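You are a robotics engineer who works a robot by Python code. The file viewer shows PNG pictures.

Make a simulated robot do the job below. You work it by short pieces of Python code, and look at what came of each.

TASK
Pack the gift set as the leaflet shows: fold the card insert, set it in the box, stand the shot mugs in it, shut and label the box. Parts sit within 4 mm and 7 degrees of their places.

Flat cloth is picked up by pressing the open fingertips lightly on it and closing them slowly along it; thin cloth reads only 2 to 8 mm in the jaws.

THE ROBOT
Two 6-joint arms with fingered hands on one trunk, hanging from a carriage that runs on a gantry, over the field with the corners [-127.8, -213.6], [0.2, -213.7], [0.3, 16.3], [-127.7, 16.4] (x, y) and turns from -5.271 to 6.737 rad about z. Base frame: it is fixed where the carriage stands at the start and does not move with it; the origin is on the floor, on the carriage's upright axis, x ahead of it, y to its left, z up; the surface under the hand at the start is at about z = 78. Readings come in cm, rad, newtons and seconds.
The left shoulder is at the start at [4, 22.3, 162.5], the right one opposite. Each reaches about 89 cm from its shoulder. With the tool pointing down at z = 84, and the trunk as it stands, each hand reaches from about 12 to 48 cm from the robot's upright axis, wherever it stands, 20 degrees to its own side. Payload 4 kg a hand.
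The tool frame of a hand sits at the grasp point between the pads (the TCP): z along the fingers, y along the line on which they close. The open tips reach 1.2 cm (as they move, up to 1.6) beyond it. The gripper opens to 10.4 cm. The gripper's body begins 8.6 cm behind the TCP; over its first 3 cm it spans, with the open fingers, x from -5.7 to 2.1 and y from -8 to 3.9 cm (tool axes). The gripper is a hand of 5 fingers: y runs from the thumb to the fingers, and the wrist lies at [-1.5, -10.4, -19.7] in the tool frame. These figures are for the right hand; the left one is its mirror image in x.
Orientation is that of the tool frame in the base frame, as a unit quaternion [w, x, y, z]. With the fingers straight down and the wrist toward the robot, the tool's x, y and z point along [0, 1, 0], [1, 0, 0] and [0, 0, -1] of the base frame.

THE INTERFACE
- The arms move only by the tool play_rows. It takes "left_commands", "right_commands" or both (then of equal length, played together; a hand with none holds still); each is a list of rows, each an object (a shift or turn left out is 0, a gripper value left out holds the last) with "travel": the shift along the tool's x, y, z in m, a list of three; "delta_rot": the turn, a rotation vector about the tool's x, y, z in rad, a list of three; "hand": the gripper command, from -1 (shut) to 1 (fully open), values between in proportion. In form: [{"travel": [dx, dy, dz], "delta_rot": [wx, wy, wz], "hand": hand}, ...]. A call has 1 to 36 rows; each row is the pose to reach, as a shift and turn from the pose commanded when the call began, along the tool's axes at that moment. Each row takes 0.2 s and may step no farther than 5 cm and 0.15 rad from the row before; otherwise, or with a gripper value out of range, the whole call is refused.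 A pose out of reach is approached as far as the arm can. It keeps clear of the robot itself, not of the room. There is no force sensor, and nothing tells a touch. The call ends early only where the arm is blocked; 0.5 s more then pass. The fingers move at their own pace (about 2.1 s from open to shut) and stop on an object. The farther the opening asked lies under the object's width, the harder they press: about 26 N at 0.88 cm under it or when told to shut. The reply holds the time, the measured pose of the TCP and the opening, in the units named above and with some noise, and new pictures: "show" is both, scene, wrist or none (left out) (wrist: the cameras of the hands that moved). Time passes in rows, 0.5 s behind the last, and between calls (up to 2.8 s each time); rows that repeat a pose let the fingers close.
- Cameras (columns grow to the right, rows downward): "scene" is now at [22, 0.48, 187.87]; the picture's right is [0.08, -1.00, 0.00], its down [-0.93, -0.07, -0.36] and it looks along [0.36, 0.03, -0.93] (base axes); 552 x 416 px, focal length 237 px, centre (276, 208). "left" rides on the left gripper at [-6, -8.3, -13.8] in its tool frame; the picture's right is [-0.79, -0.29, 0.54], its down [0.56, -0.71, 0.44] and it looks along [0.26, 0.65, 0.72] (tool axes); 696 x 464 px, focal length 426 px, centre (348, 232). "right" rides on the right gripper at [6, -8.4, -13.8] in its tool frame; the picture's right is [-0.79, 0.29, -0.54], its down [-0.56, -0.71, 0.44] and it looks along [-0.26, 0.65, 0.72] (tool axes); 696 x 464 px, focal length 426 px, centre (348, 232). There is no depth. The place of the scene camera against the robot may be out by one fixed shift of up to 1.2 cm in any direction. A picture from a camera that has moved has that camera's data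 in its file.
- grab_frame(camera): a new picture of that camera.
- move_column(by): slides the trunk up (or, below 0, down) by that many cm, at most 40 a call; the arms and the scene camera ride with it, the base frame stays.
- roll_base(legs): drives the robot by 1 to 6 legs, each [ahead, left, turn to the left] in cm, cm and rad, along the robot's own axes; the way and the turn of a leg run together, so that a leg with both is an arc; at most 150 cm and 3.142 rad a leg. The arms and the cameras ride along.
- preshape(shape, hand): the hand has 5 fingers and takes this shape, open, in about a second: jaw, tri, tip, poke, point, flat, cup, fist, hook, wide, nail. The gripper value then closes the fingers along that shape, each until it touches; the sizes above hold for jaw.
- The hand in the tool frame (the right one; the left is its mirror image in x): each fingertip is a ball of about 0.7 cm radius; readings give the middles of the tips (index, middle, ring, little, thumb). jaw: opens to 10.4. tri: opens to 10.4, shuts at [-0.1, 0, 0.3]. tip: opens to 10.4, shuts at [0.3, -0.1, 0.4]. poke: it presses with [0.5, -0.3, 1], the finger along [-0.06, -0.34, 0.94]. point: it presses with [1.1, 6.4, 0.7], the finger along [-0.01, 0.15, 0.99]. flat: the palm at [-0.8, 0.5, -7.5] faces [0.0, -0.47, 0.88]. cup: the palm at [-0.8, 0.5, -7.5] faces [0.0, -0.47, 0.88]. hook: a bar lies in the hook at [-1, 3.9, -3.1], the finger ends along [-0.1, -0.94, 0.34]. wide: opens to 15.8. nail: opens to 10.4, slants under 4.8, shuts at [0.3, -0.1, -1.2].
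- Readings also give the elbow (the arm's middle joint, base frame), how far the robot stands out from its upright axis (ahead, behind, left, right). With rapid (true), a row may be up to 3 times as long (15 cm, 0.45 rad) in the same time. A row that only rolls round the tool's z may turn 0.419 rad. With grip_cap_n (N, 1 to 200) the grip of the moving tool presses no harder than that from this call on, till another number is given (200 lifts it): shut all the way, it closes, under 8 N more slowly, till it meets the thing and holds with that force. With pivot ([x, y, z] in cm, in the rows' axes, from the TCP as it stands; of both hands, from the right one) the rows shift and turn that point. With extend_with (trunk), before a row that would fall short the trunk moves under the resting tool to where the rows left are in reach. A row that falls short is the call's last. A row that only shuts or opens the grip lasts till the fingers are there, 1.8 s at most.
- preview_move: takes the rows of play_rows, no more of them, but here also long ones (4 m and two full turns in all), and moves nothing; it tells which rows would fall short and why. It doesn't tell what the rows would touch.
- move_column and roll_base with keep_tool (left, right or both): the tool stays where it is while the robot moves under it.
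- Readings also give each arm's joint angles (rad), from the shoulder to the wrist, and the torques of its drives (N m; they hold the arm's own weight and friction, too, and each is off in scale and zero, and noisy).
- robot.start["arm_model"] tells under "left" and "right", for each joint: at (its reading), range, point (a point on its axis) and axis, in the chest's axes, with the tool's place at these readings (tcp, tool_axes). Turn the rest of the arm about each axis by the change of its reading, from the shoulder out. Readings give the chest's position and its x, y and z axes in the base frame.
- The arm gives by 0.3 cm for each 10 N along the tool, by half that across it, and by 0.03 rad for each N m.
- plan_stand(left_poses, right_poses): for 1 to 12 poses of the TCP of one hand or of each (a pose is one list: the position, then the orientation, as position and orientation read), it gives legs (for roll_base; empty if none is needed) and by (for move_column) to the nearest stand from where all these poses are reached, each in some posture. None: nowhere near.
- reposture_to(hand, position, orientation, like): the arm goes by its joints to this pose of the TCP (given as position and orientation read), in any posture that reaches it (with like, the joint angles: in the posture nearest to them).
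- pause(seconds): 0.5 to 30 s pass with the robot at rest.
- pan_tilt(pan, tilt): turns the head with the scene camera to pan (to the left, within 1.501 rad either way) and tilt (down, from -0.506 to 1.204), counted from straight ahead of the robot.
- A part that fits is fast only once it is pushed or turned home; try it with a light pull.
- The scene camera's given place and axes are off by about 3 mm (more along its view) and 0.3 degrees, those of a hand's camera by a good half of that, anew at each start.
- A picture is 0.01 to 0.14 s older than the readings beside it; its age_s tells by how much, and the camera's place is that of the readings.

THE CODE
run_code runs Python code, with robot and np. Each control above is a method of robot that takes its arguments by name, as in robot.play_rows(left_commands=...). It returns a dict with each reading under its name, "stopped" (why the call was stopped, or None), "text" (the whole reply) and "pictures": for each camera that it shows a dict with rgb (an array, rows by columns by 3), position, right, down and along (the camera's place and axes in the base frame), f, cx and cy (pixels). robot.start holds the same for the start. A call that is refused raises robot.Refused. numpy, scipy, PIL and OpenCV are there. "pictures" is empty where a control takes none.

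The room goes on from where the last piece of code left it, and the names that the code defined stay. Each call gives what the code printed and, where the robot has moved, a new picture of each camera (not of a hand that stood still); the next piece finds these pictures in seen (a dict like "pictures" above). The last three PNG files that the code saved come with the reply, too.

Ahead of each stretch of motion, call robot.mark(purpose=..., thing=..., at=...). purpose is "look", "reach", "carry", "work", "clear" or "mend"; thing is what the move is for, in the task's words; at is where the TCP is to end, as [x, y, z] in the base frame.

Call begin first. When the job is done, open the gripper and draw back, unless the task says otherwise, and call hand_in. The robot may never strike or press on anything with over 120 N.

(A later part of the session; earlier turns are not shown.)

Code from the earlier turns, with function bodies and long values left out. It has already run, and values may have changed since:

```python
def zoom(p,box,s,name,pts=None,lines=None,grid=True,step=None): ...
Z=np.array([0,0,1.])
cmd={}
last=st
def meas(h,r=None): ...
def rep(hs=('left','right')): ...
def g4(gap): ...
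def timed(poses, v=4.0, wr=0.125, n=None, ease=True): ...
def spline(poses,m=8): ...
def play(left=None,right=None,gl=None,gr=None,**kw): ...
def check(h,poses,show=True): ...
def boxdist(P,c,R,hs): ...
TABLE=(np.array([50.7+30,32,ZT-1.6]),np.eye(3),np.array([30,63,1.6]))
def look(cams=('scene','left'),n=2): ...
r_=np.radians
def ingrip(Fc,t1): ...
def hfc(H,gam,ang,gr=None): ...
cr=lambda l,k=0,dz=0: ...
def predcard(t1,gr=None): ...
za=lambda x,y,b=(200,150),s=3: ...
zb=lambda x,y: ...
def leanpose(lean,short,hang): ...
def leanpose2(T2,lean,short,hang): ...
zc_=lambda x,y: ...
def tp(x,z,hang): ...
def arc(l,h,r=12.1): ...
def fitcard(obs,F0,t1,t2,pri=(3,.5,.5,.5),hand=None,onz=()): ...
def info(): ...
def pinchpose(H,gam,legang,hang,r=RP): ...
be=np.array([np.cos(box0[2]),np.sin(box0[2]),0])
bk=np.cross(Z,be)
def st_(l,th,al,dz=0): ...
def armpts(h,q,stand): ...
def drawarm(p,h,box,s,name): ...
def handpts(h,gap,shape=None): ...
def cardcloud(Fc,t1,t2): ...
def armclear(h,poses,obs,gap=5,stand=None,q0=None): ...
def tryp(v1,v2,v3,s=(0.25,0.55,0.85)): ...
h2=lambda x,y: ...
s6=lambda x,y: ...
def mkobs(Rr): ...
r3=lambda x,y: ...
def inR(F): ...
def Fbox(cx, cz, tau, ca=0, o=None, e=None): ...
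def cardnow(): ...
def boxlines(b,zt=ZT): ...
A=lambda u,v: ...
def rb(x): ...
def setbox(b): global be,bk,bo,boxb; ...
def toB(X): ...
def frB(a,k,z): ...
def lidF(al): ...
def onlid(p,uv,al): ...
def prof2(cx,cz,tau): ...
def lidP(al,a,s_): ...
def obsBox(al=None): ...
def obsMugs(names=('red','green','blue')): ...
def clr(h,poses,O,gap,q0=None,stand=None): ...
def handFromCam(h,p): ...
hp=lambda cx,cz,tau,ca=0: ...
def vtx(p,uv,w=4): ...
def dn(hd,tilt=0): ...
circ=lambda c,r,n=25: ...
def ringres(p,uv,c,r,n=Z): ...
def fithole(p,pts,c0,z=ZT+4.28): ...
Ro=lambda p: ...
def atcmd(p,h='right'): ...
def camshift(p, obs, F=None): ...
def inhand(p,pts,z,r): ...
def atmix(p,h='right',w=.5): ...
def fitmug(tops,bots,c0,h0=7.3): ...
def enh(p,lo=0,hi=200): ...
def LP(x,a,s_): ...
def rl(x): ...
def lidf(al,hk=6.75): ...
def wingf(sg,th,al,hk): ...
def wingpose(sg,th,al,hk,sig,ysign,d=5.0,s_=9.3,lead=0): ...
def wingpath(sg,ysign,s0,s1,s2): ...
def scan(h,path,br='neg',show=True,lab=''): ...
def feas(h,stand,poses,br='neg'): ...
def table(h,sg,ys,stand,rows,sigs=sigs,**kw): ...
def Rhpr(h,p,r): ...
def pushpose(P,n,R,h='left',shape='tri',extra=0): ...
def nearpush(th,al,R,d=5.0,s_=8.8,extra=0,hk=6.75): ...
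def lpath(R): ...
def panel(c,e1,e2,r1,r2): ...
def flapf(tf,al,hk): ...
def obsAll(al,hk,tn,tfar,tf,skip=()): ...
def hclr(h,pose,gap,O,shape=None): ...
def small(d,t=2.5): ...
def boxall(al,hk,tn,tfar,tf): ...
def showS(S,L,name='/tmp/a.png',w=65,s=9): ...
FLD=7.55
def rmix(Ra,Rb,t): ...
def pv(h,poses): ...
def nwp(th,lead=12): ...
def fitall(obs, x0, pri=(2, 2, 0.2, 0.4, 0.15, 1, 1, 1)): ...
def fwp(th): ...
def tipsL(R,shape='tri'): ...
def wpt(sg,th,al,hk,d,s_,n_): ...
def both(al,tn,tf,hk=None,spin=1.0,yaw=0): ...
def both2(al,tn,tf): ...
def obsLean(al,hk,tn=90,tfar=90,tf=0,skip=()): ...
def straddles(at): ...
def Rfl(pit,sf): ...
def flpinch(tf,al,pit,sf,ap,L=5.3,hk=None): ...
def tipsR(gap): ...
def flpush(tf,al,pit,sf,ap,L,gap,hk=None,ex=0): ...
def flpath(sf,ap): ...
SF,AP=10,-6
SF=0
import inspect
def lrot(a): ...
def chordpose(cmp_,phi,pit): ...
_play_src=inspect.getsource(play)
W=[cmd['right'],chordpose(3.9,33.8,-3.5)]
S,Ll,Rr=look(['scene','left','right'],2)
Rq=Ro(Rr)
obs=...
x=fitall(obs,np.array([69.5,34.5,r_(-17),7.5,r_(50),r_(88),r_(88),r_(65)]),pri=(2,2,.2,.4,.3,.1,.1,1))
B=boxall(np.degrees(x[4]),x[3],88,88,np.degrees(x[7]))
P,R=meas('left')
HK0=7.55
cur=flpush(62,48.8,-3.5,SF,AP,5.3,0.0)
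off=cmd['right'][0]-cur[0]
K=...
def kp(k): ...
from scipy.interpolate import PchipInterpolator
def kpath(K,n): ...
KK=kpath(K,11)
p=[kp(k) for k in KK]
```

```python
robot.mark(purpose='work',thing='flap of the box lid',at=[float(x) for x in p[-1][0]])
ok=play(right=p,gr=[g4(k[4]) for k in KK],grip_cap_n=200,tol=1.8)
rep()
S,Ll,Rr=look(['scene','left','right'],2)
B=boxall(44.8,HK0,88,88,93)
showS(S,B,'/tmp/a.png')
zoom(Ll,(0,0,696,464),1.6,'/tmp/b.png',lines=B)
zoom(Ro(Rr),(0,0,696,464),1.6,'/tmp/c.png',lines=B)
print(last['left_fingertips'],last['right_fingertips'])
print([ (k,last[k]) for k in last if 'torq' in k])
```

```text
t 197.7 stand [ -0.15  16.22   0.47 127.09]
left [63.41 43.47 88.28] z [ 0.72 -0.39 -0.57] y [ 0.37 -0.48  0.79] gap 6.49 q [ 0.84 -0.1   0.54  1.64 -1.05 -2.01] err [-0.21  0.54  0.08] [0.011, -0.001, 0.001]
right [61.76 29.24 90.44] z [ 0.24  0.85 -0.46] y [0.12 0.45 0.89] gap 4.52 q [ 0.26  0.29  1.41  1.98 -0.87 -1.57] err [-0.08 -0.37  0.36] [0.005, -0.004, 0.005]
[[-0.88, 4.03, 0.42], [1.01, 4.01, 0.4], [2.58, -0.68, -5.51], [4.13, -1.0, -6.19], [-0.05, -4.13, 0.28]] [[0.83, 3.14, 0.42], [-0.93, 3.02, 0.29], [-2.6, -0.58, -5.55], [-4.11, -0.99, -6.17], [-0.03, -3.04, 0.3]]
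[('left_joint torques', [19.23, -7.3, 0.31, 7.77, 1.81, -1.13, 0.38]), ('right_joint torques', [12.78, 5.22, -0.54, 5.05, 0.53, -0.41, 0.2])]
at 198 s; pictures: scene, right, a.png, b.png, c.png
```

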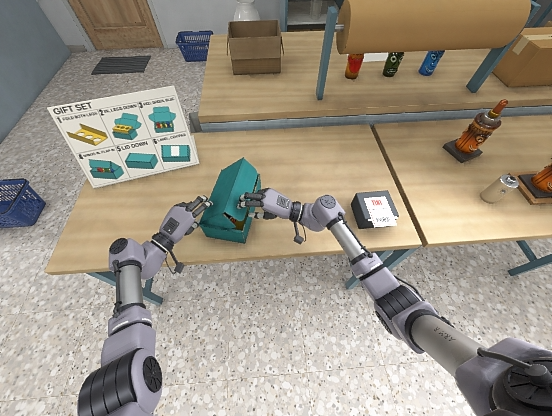

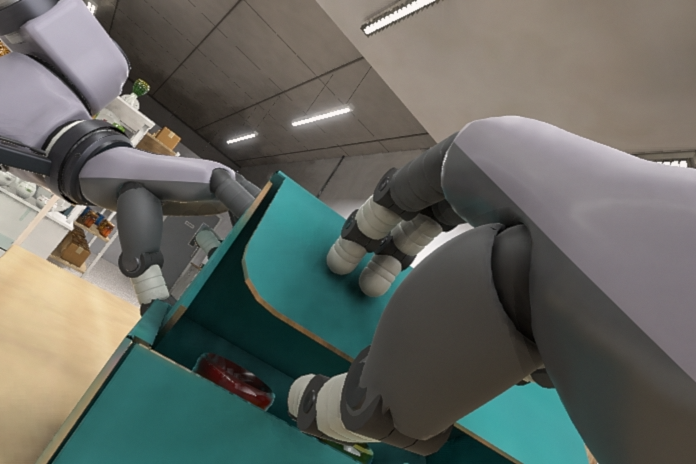

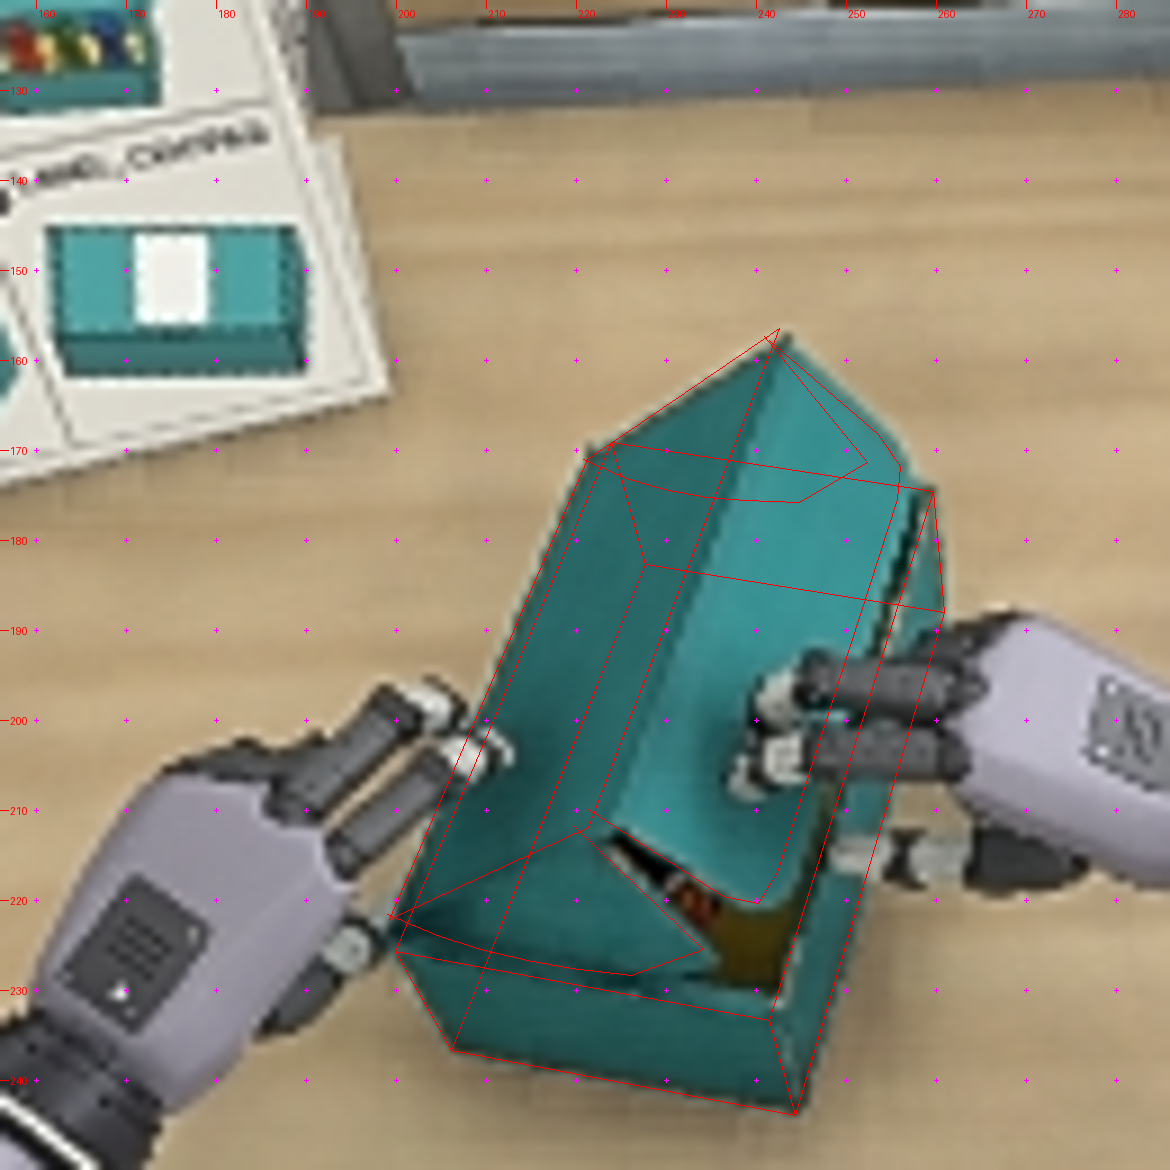

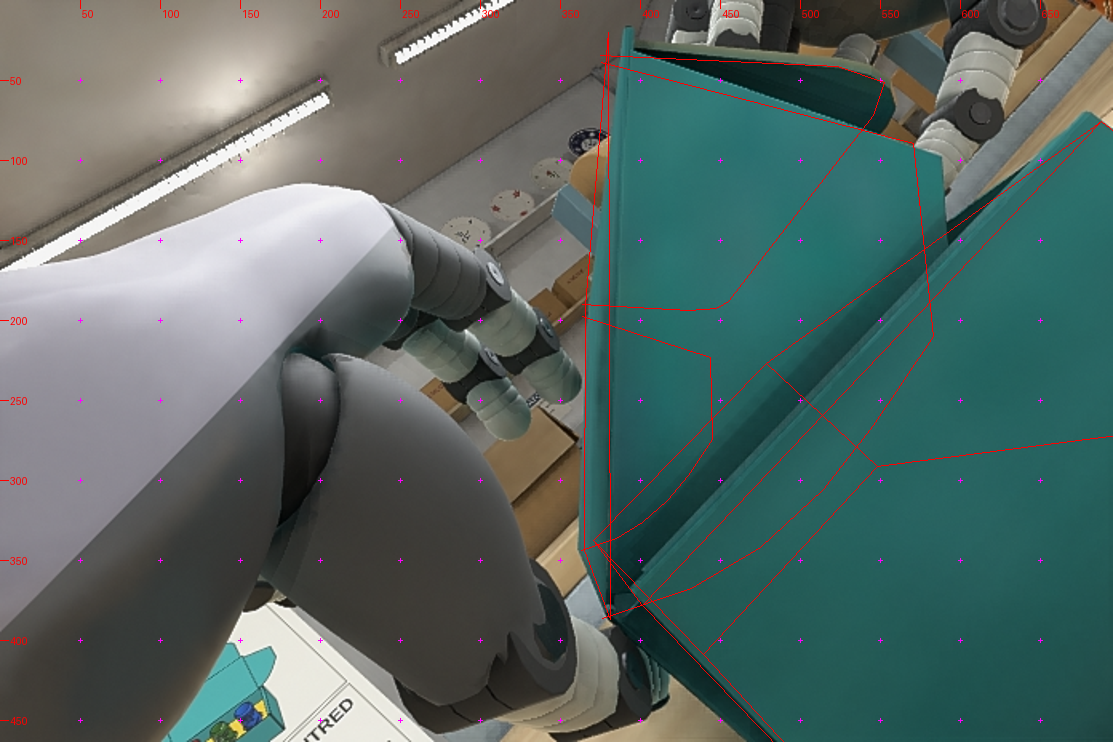

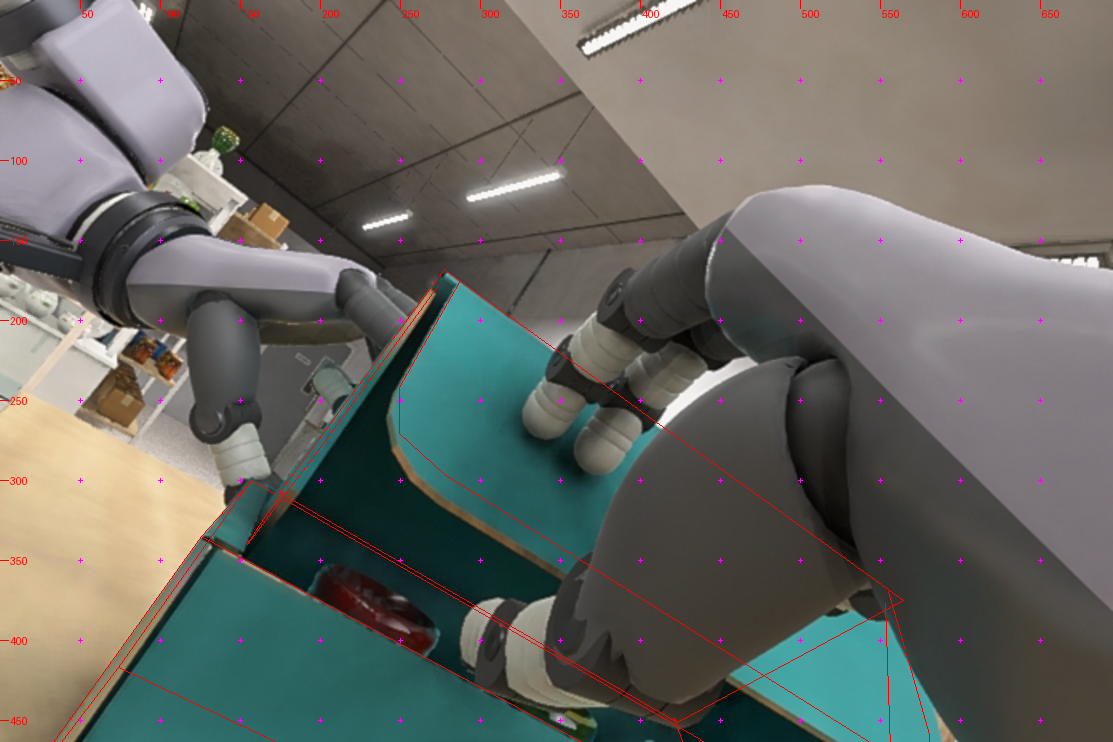

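```python
Rq=Ro(Rr)
obs=[(S,('b',-12.35,-6.93,0),(244.8,243.7)),(S,('b',-12.35,6.93,0),(206.3,236.5)),(S,('b',12.35,-6.93,8.2),(259.8,174.3)),
 (S,('l',11.2,13.3,-.15),(243.4,157.3)),(S,('l',11.2,0,-.15),(221.5,170)),(S,('x',-10.55,0,.15),(223.5,212.5)),
 (Rq,('l',-11.2,13.3,0),(278,172)),(Rq,('x',-8,FLD,0),('x',0,FLD,0),(300,330)),(Rq,('x',-8,FLD,0),('x',0,FLD,0),(345,358)),(Rq,('x',0,FLD,0),('x',8,FLD,0),(460,427)),(Rq,('x',0,FLD,0),('x',8,FLD,0),(510,457)),
 (Rq,('b',-12,-6.93,8.13),('b',-3,-6.93,8.13),(150,348)),(Rq,('b',-12,-6.93,8.13),('b',-3,-6.93,8.13),(290,424)),(Rq,('b',-12.35,-6.93,8),('b',-12.35,-6.93,1),(80,400)),
 (Ll,('b',-12.35,-6.93,8.3),(679,70)),(Ll,('l',-11.2,13.3,0),(392,17)),(Ll,('l',-11.2,0,0),(382,385))]
x=fitall(obs,np.array([69.5,34.6,r_(-16),7.4,r_(42),r_(88),r_(88),r_(95)]),pri=(2,2,.2,.4,.3,.1,.1,1))
B=boxall(np.degrees(x[4]),x[3],88,88,np.degrees(x[7]))
zoom(Ll,(340,0,696,464),2.4,'/tmp/b.png',lines=B)
zoom(Ro(Rr),(100,150,620,464),2.4,'/tmp/c.png',lines=B)
c,f,n=flapf(np.degrees(x[7]),np.degrees(x[4]),x[3]);P,R=meas('right')
print('tip',toB(c+FLD*f))
for t in last['right_fingertips'][:2]:
    T=P+R@np.array(t);print('finger L %.2f n %.2f'%((T-c)@f,(T-c)@n),toB(T))
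print('thumb',toB(P+R@np.array(last['right_fingertips'][4])))
P,R=meas('left');print([toB(P+R@np.array(t)) for t in last['left_fingertips']])
```

```text
res [-0.6  0.3  0.   0.3  0.1  0.4  0.3 -0.6 -0.6  0.9  0.8 -3.3 -0.4 -0.4  0.3  0.4 -0.2 -0.5 -0.1 -0.1  0.1  2.1  1.1  0.1  0.5 -0.7 -0.7]
box [69.58 34.71] yaw -15.9 hk 7.42 al,near,far,flap [42.65 88.   88.   95.08] sd [0.06 0.11] 0.1279561277709578 [0.35 0.41 5.73 5.73 1.47]
tip [ 0.   -6.82 11.33]
finger L 3.90 n 1.24 [-6.88 -5.58 14.97]
finger L 4.04 n 1.34 [-5.12 -5.74 14.93]
thumb [-5.99 -8.55  9.56]
[array([-6.33,  4.39, 13.  ]), array([-5.7 ,  6.13, 13.39]), array([-12.17,  10.31,  13.38]), array([-12.34,  11.96,  13.84]), array([-10.15,   8.14,   6.79])]
at 198 s; pictures: b.png, c.png
```

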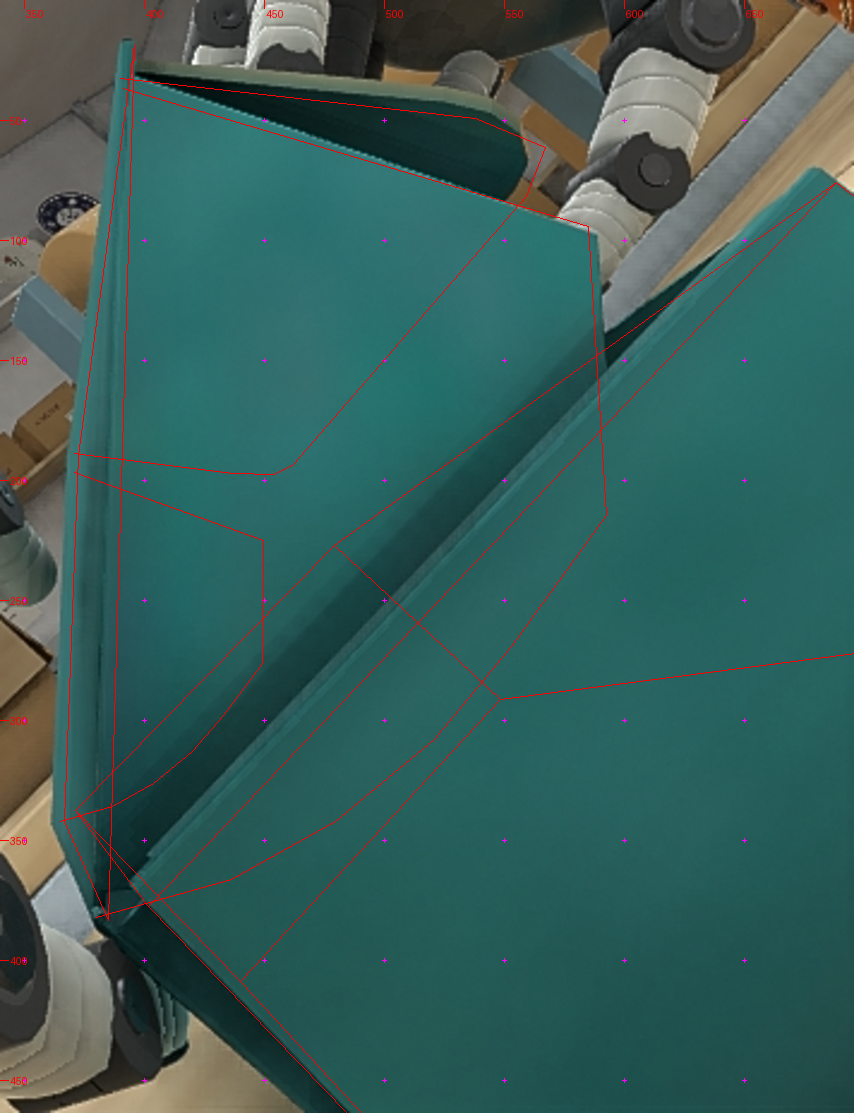

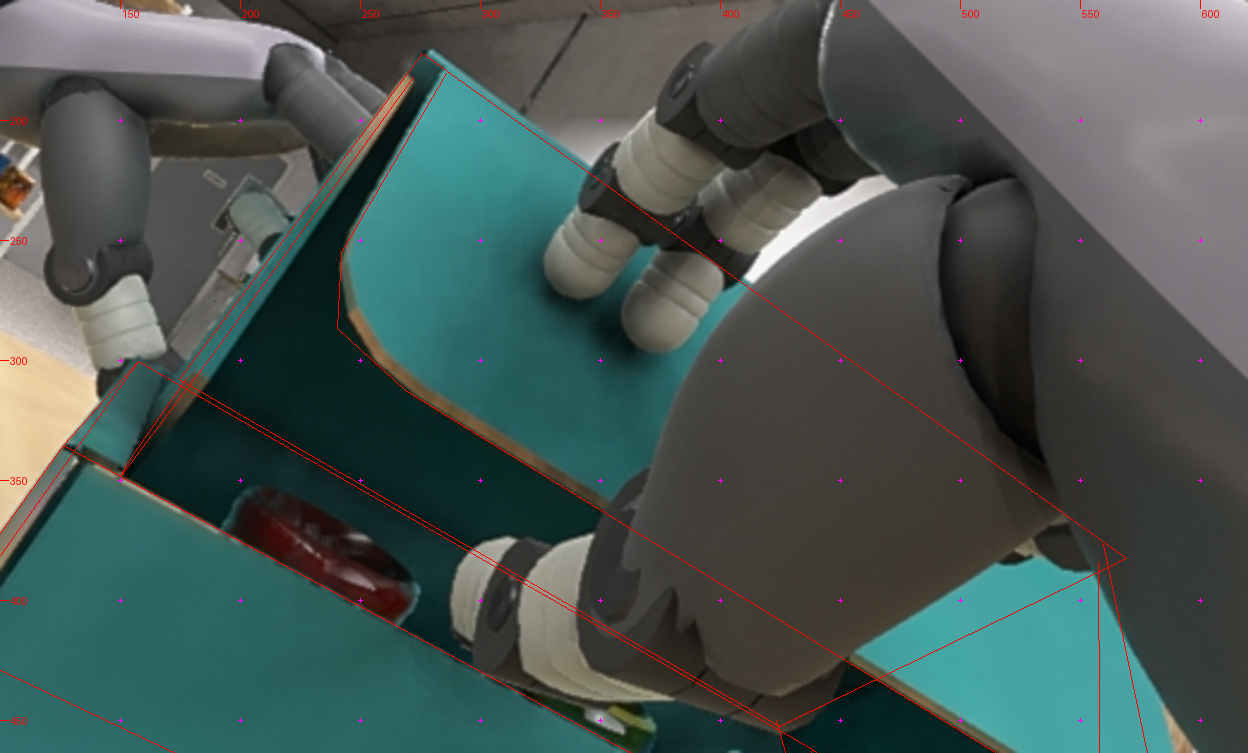

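```python
HK0=7.42
cur=flpush(92,42.65,-28,SF,AP,4.0,4.5,ex=.25)
off=cmd['right'][0]-cur[0];print('off',off@be,off@bk,off[2],'meas off',(meas('right')[0]-cur[0])@np.column_stack([be,bk,Z]))
K=[(92,42.65,-28,4.0,4.5,1),(101,41.3,-31,3.84,4.5,1),(107.5,38.8,-34,3.68,4.5,1),(109.5,35,-36.5,3.58,4.5,1),(109.5,31,-38,3.5,4.5,1)]
def kp(k):
    P,R=flpush(k[0],k[1],k[2],SF,AP,k[3],k[4],ex=.25);return P+k[5]*off,R
KK=kpath(K,11);p=[kp(k) for k in KK]
for k,ps in zip(KK,p):
    O=obsLean(k[1],HK0,88,88,k[0]);c,f,n=flapf(k[0],k[1],HK0)
    print(np.round(k[:4],1),toB(ps[0]),'tip',toB(c+FLD*f)[1:],hclr('right',ps,k[4],{q:O[q] for q in('front','near','table')}))
print(armclear('right',p,[TABLE],3));check('right',p);pv('right',p)
```

```text
off 0.034325827926052675 0.32971896029781644 -0.5410531121611655 meas off [ 0.06 -0.04 -0.18]
[ 93.6  42.5 -28.5   4. ] [-6.06 -6.98 11.94] tip [-6.98 11.42] {'front': 0.9, 'near': 4.8, 'table': 7.4}
[ 96.9  42.1 -29.5   3.9] [-6.06 -6.9  11.74] tip [-6.65 11.05] {'front': 0.7, 'near': 4.8, 'table': 7.6}
[100.5  41.4 -30.8   3.9] [-6.06 -6.81 11.49] tip [-6.29 10.62] {'front': 0.6, 'near': 4.7, 'table': 7.8}
[103.8  40.6 -32.1   3.8] [-6.06 -6.76 11.25] tip [-5.94 10.21] {'front': 0.5, 'near': 4.7, 'table': 7.8}
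[106.6  39.4 -33.4   3.7] [-6.06 -6.74 10.98] tip [-5.63  9.79] {'front': 0.5, 'near': 4.7, 'table': 7.6}
[108.1  38.1 -34.6   3.7] [-6.06 -6.81 10.71] tip [-5.47  9.41] {'front': 0.6, 'near': 4.7, 'table': 7.3}
[109.2  36.4 -35.7   3.6] [-6.06 -6.93 10.39] tip [-5.37  8.99] {'front': 0.8, 'near': 4.8, 'table': 7.0}
[109.5  34.7 -36.6   3.6] [-6.06 -7.07 10.06] tip [-5.34  8.59] {'front': 1.0, 'near': 4.8, 'table': 6.7}
[109.5  33.  -37.4   3.5] [-6.06 -7.21  9.74] tip [-5.35  8.21] {'front': 1.1, 'near': 4.9, 'table': 6.4}
[109.5  31.6 -37.8   3.5] [-6.06 -7.32  9.47] tip [-5.34  7.89] {'front': 1.3, 'near': 4.9, 'table': 6.2}
[109.5  31.  -38.    3.5] [-6.06 -7.36  9.34] tip [-5.34  7.75] {'front': 1.3, 'near': 4.8, 'table': 6.0}
[7.16 7.36 7.62 7.88 8.12 7.94 7.64 7.33 7.03 6.76 6.63]
right rows 11 fail -1 margin 0.66 maxstep 0.04 qend [ 0.26  0.26  1.46  1.67 -0.86 -1.36]
preview right 11 every row is in reach
at 198 s; pictures: scene
```

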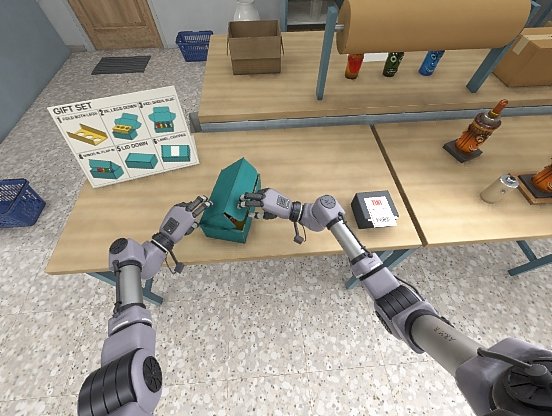

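```python
def kp(k):
    P,R=flpush(k[0],k[1],k[2],SF,AP,k[3],k[4],ex=.25);return P+off+k[5]*(.25*bk+.15*Z),R
K=[(92,42.65,-28,4.0,4.5,0),(101,41.3,-33,3.82,4.5,.5),(108.5,37.8,-38,3.6,4.5,1)]
KK=kpath(K,6);p=[kp(k) for k in KK]
if check('right',p):
    robot.mark(purpose='work',thing='flap of the box lid',at=[float(x) for x in p[-1][0]])
    ok=play(right=p,tol=1.8)
rep()
S,Ll,Rr=look(['scene','left','right'],2)
B=boxall(37.8,HK0,88,88,108.5)
showS(S,B,'/tmp/a.png')
zoom(Ll,(340,0,696,464),2.4,'/tmp/b.png',lines=B)
zoom(Ro(Rr),(100,120,620,464),2.4,'/tmp/c.png',lines=B)
print(last['left_fingertips'],last['right_fingertips'])
```

```text
right rows 6 fail -1 margin 0.64 maxstep 0.08 qend [ 0.26  0.24  1.51  1.61 -0.86 -1.29]
t 199.4 stand [ -0.17  16.21   0.47 127.09]
left [63.41 43.43 88.31] z [ 0.72 -0.39 -0.57] y [ 0.37 -0.48  0.79] gap 6.61 q [ 0.84 -0.1   0.54  1.64 -1.04 -2.01] err [-0.21  0.5   0.11] [0.011, -0.001, 0.001]
right [62.03 29.74 89.24] z [ 0.21  0.76 -0.61] y [0.16 0.59 0.79] gap 4.35 q [ 0.26  0.26  1.5   1.64 -0.87 -1.3 ] err [ 0.1  -0.21  0.23] [0.007, -0.004, 0.008]
[[-0.88, 4.03, 0.42], [1.01, 4.01, 0.4], [2.58, -0.68, -5.51], [4.13, -1.0, -6.19], [-0.05, -4.13, 0.28]] [[0.84, 2.89, 0.34], [-0.94, 2.88, 0.36], [-2.6, -0.58, -5.55], [-4.11, -0.99, -6.17], [-0.03, -3.04, 0.3]]
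at 199 s; pictures: scene, right, a.png, b.png, c.png
```

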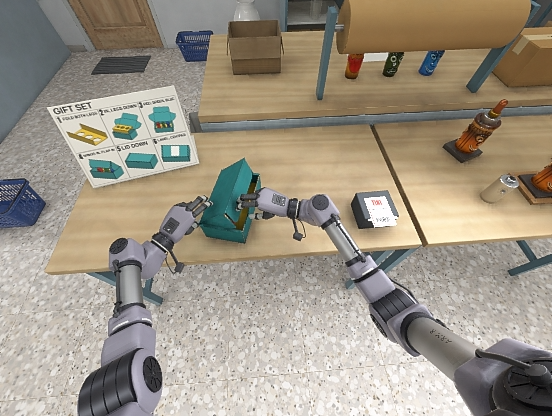

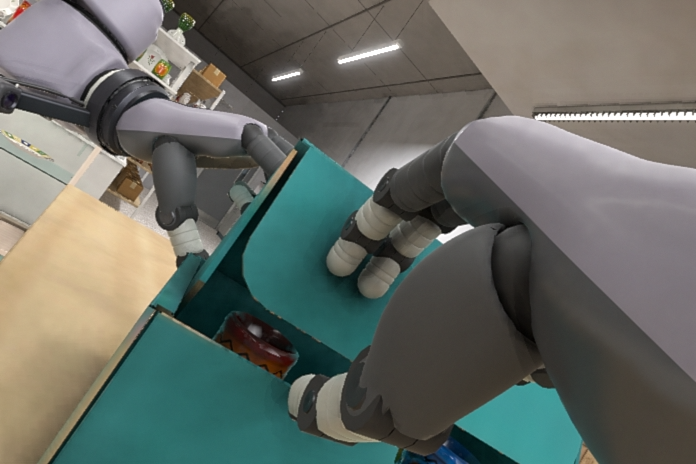

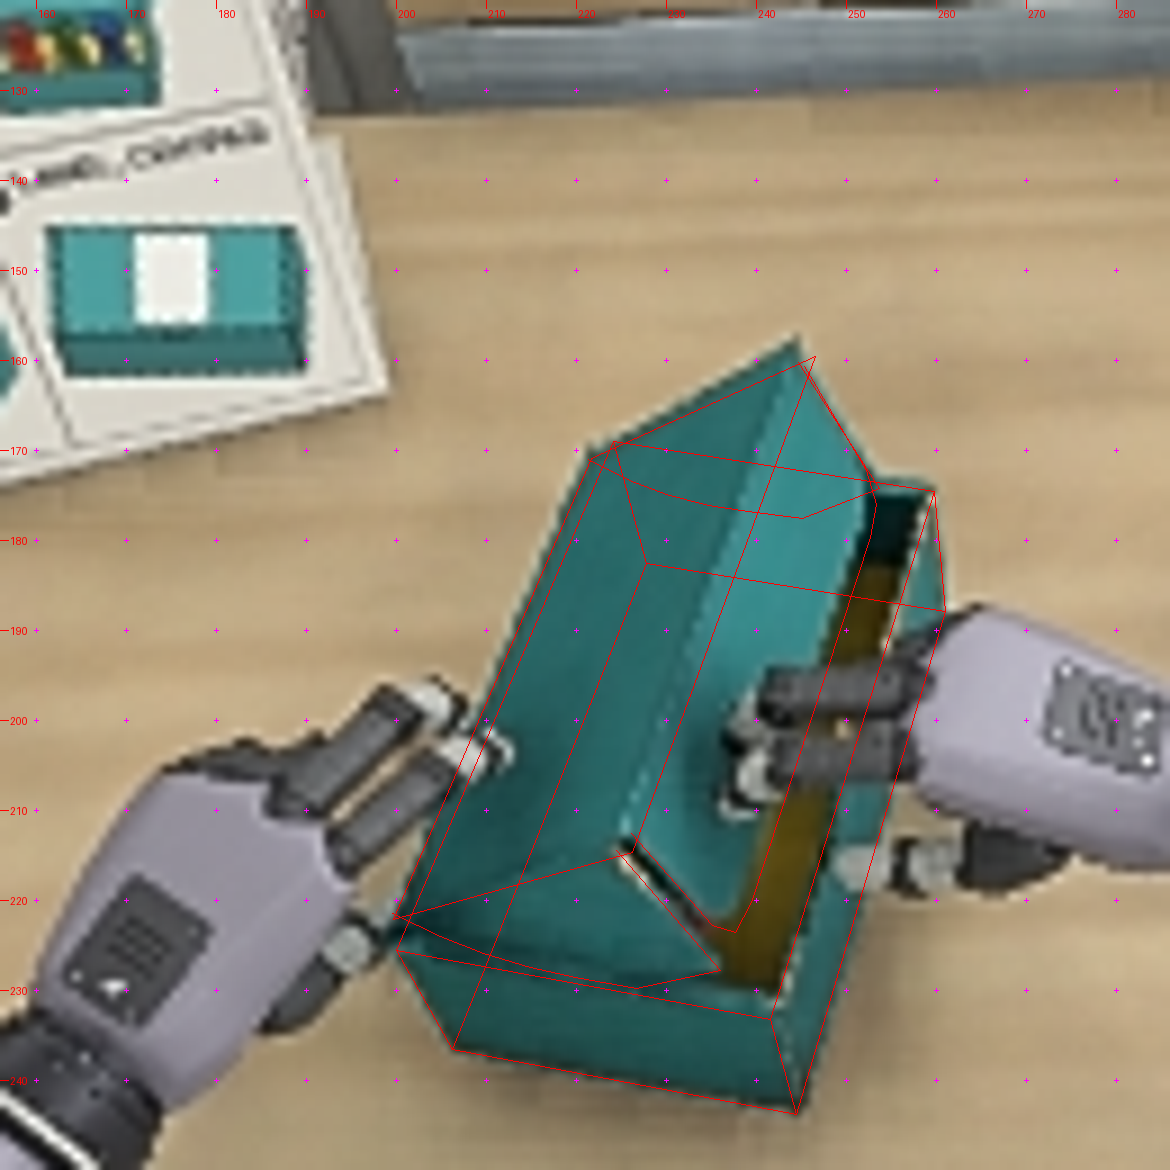

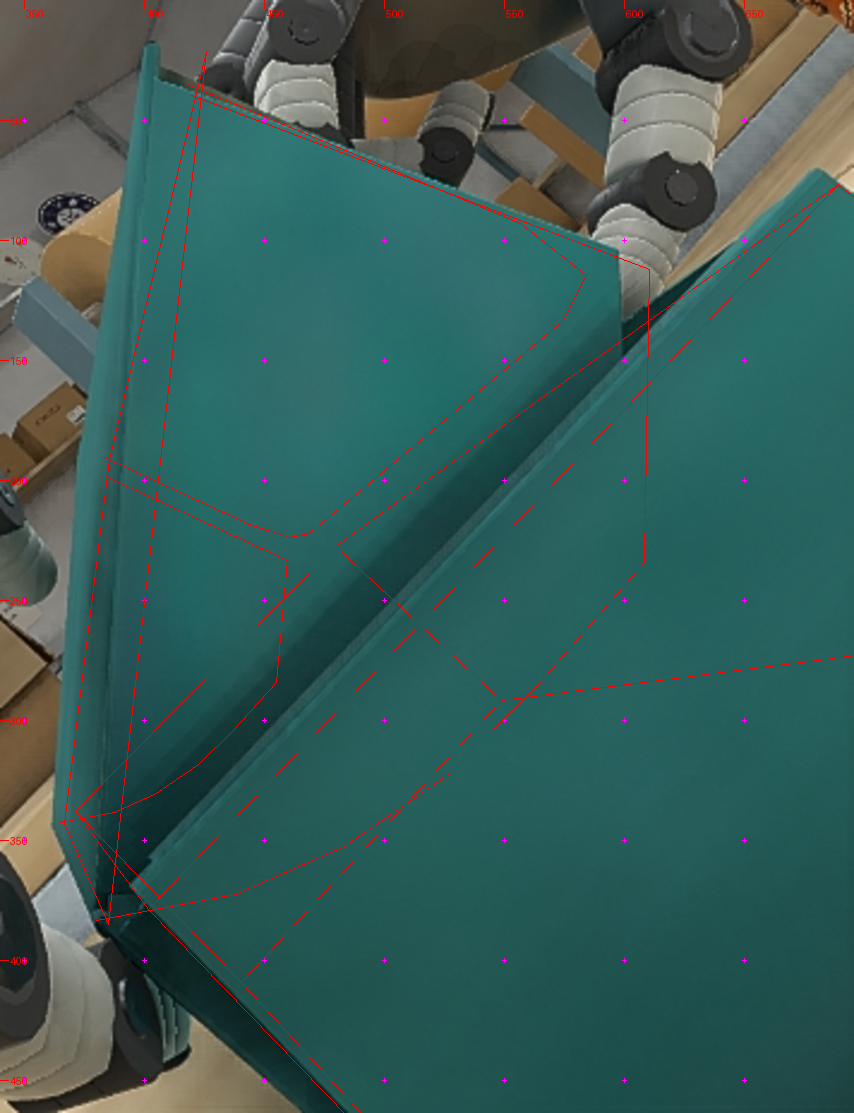

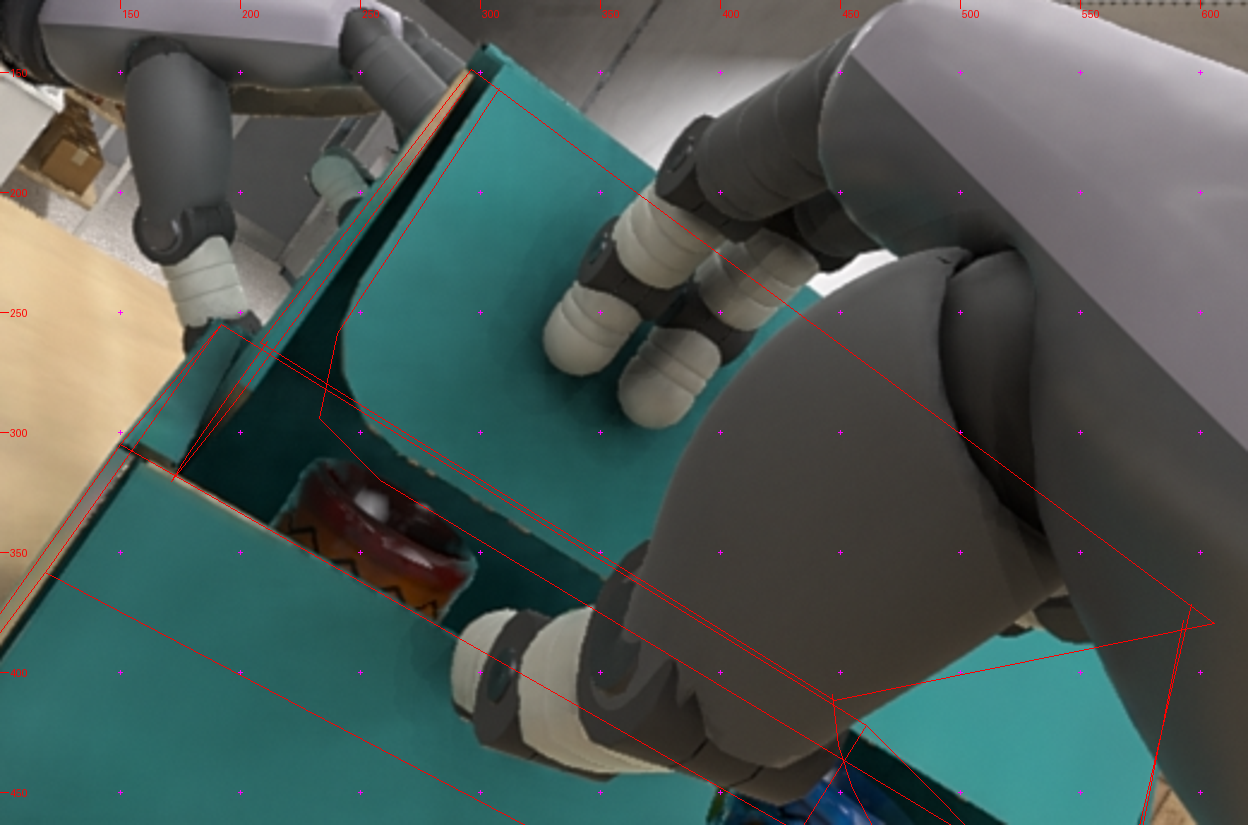

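```python
P,R=meas('right');T=P+R@np.mean(last['right_fingertips'][:2],0);print('T',toB(T))
P0r,R0r=cmd['right'];Tl=tipsR(4.5).mean(0);T0=P0r+R0r@Tl
def fp(dk,dz,pit):
    R=Rfl(pit,0);return T0+dk*bk+dz*Z-R@Tl,R
W=[cmd['right'],fp(-.33,-1.2,-39),fp(-.68,-2.4,-40)]
p=timed(spline(W),v=.6,wr=.05)
O=obsLean(31,HK0,88,88,110);print([hclr('right',ps,4.5,{q:O[q] for q in('front',)}) for ps in p])
if check('right',p):
    robot.mark(purpose='work',thing='flap of the box lid',at=[float(x) for x in p[-1][0]])
    ok=play(right=p,tol=1.8)
rep()
S,Ll,Rr=look(['scene','left','right'],2)
B=boxall(31,HK0,88,88,110)
showS(S,B,'/tmp/a.png')
zoom(Ll,(340,0,696,464),2.4,'/tmp/b.png',lines=B)
zoom(Ro(Rr),(100,100,620,464),2.4,'/tmp/c.png',lines=B)
print(last['left_fingertips'],last['right_fingertips'])
```

```text
T [-5.88 -4.81 13.26]
[{'front': 0.7}, {'front': 0.9}, {'front': 1.1}, {'front': 1.2}, {'front': 1.4}, {'front': 1.5}]
right rows 6 fail -1 margin 0.64 maxstep 0.01 qend [ 0.26  0.25  1.46  1.61 -0.87 -1.32]
t 200.9 stand [ -0.17  16.2    0.47 127.09]
left [63.39 43.3  88.32] z [ 0.72 -0.39 -0.57] y [ 0.37 -0.48  0.79] gap 6.49 q [ 0.84 -0.1   0.54  1.64 -1.04 -2.01] err [-0.23  0.37  0.12] [0.006, -0.001, 0.0]
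right [61.78 29.04 86.99] z [ 0.21  0.74 -0.64] y [0.17 0.62 0.77] gap 4.39 q [ 0.26  0.26  1.47  1.63 -0.87 -1.33] err [ 0.05 -0.19  0.3 ] [0.004, -0.007, 0.006]
[[-0.88, 4.03, 0.42], [1.01, 4.01, 0.4], [2.58, -0.68, -5.51], [4.13, -1.0, -6.19], [-0.12, -4.02, 0.31]] [[0.79, 2.98, 0.46], [-0.94, 2.88, 0.36], [-2.6, -0.58, -5.55], [-4.11, -0.99, -6.17], [-0.03, -3.04, 0.3]]
at 201 s; pictures: scene, right, a.png, b.png, c.png
```

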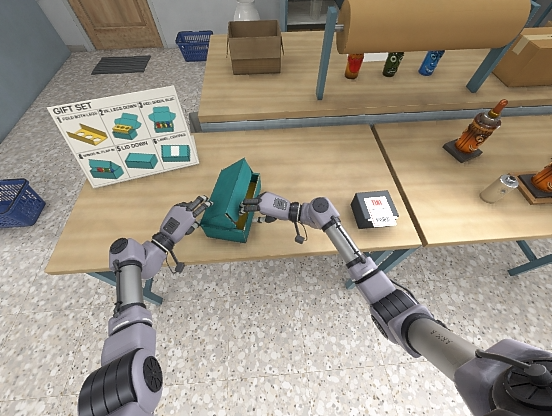

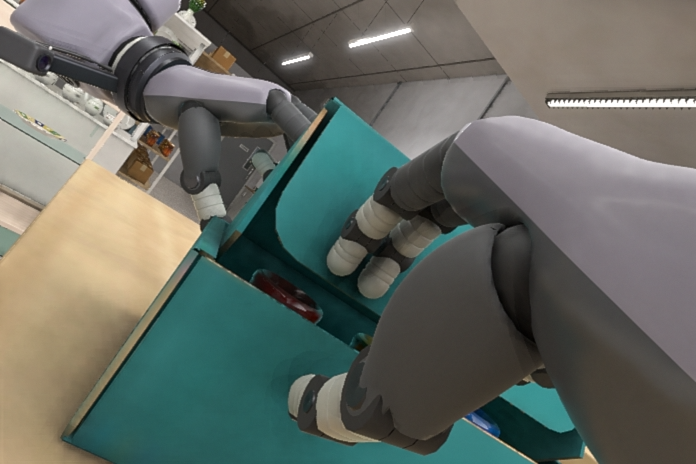

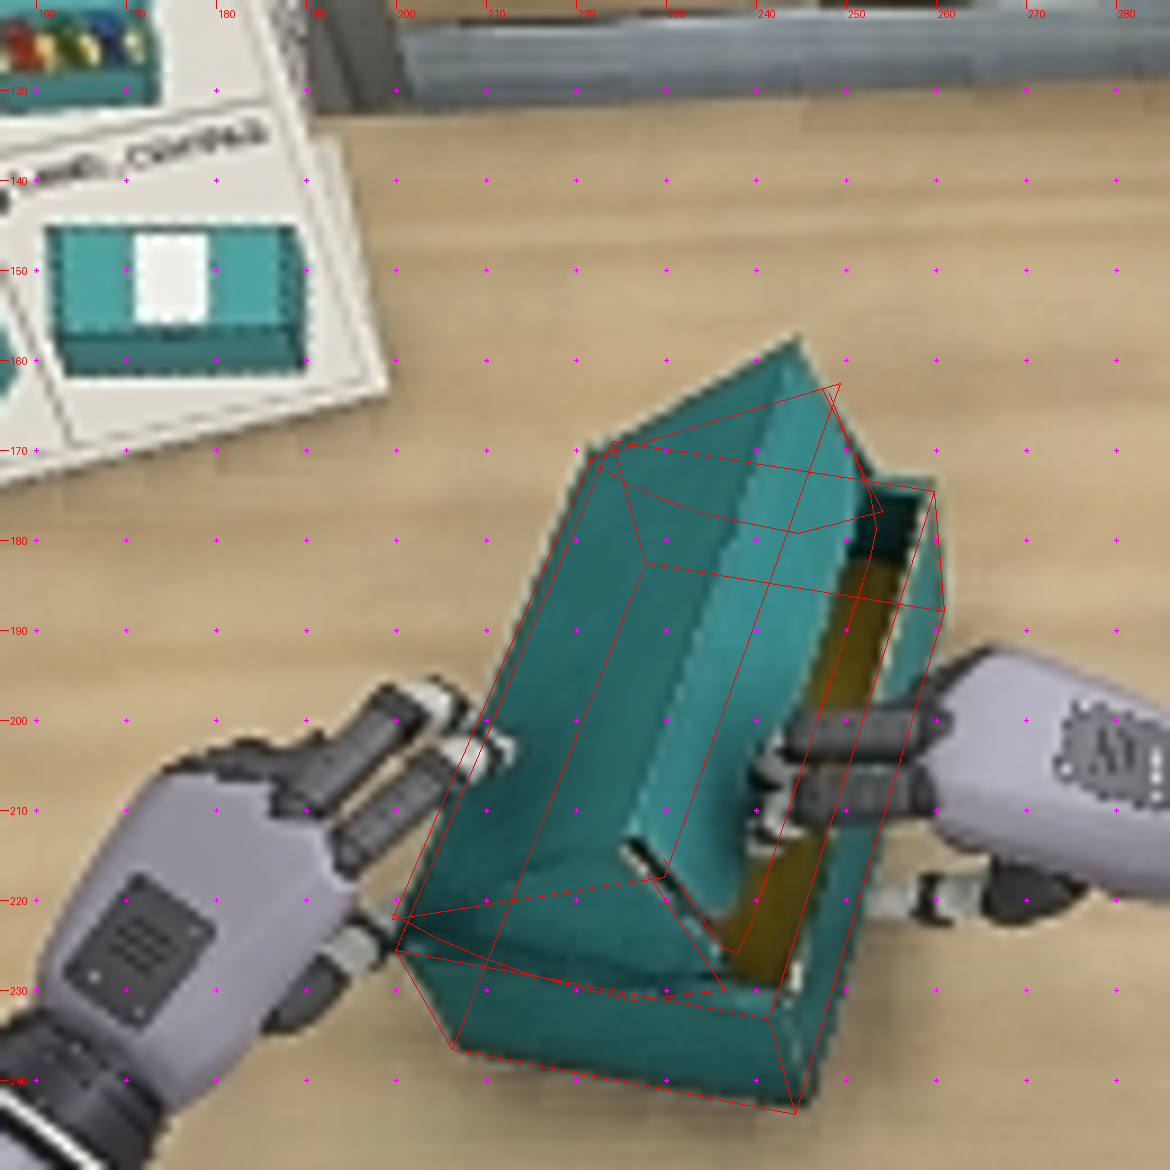

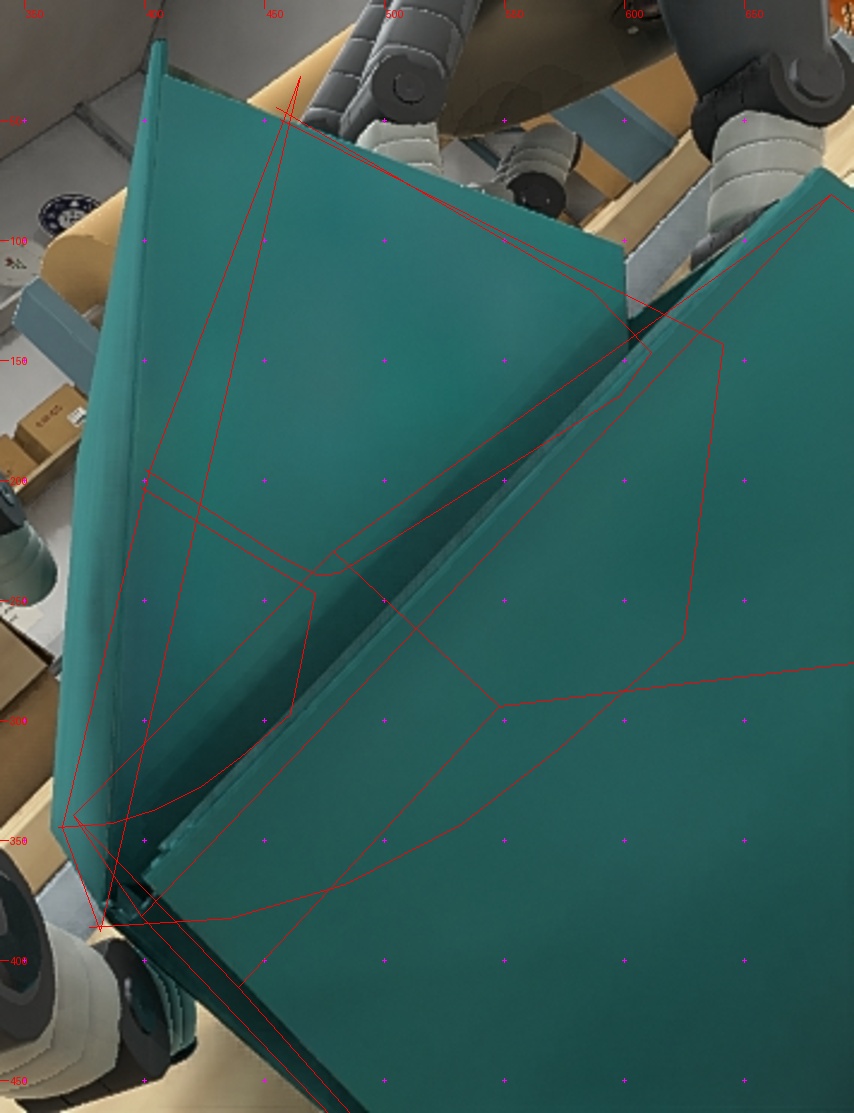

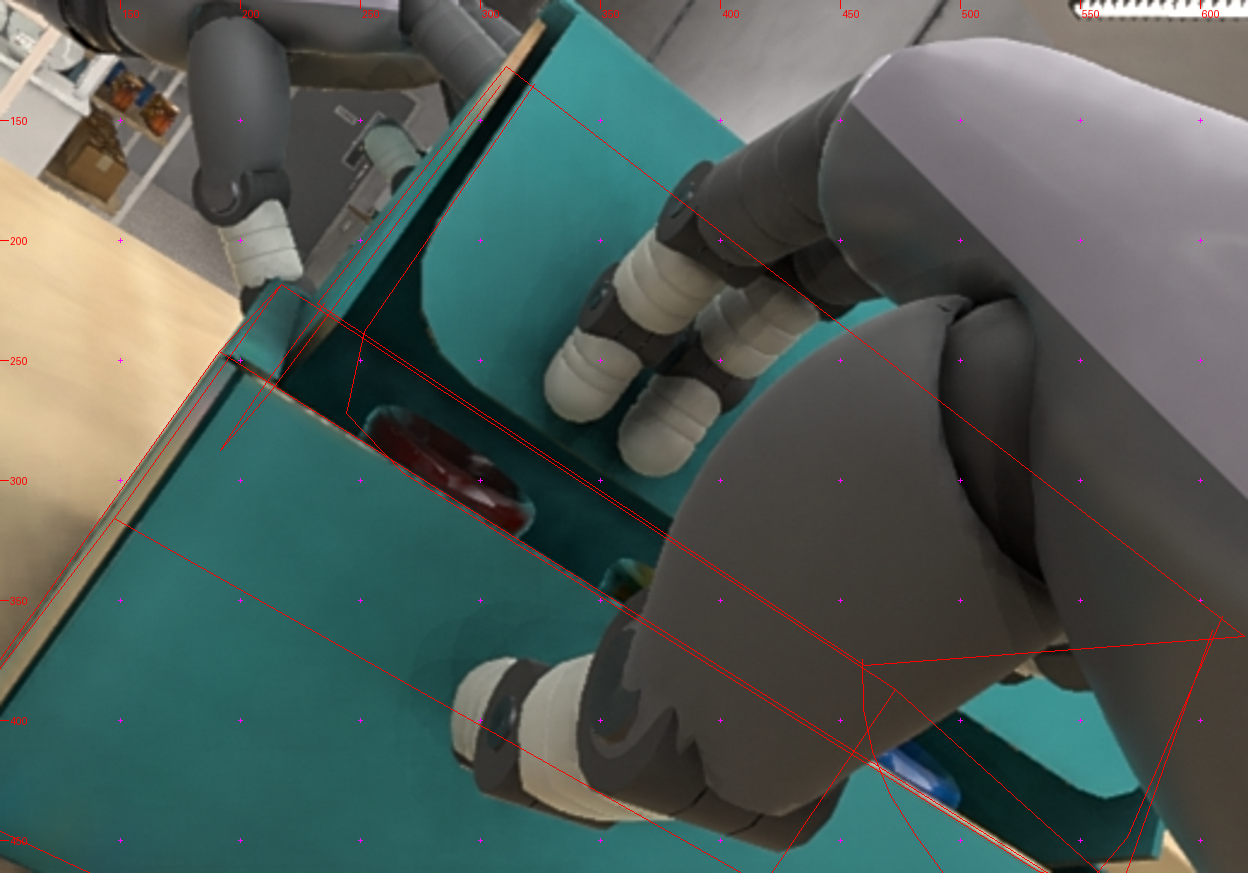

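```python
Rq=Ro(Rr)
zoom(Ll,(350,330,450,430),8,'/tmp/a.png')
zoom(S,(195,150,270,250),11,'/tmp/b.png')
obs=[(S,('b',-12.35,-6.93,0),(245.7,243)),(S,('b',-12.35,6.93,0),(206.8,236.5)),(S,('b',12.35,-6.93,8.2),(259.8,173.7)),
 (S,('l',11.2,13.3,-.15),(244.3,157.4)),(S,('l',11.2,0,-.15),(221.6,170)),
 (Rq,('l',-11.2,13.3,0),(333,100)),(Rq,('x',-8,FLD,0),('x',0,FLD,0),(320,277)),(Rq,('x',-8,FLD,0),('x',0,FLD,0),(375,315)),(Rq,('x',0,FLD,0),('x',8,FLD,0),(502,396)),(Rq,('x',0,FLD,0),('x',8,FLD,0),(545,426)),
 (Rq,('b',-12,-6.93,8.13),('b',-3,-6.93,8.13),(215,261)),(Rq,('b',-12,-6.93,8.13),('b',-3,-6.93,8.13),(525,458)),(Rq,('b',-12.35,-6.93,0),(61,440)),
 (Ll,('b',-12.35,-6.93,8.3),(682,70)),(Ll,('l',-11.2,13.3,0),(406,17)),(Ll,('l',-11.2,0,0),(387,380)),(Ll,('b',-12.35,6.93,8.3),(398,366))]
x=fitall(obs,np.array([69.5,34.5,r_(-15.5),7.3,r_(41),r_(88),r_(88),r_(110)]),pri=(2,2,.2,.4,.3,.1,.1,1))
c,f,n=flapf(np.degrees(x[7]),np.degrees(x[4]),x[3]);P,R=meas('right')
print('tip',toB(c+FLD*f))
for t in last['right_fingertips'][:2]:
    T=P+R@np.array(t);print('finger L %.2f n %.2f'%((T-c)@f,(T-c)@n),toB(T))
print('thumb',toB(P+R@np.array(last['right_fingertips'][4])))
P,R=meas('left');print([toB(P+R@np.array(t)) for t in last['left_fingertips']])
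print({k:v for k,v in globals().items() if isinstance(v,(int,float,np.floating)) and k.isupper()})
```

```text
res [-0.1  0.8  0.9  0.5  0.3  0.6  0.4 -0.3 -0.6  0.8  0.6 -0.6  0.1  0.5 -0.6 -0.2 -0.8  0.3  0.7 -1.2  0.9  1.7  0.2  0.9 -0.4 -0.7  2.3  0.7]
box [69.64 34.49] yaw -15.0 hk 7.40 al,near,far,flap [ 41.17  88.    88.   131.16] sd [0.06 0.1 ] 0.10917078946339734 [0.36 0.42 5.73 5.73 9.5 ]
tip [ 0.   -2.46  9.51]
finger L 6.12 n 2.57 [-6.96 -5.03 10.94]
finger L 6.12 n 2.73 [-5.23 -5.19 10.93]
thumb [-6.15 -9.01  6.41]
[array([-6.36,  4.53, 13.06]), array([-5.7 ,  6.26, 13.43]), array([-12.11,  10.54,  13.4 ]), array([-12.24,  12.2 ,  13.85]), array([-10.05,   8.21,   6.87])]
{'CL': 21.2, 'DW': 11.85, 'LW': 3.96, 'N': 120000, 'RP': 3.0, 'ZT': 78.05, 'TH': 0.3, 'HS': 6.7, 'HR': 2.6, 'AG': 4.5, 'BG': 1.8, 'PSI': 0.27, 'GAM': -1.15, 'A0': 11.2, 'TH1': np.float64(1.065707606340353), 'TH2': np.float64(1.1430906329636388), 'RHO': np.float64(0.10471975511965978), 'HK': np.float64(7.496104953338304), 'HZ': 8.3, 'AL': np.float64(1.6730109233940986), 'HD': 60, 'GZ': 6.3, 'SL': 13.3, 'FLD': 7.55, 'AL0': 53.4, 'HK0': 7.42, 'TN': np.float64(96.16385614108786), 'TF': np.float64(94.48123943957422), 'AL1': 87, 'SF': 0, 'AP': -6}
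at 201 s; pictures: a.png, b.png
```

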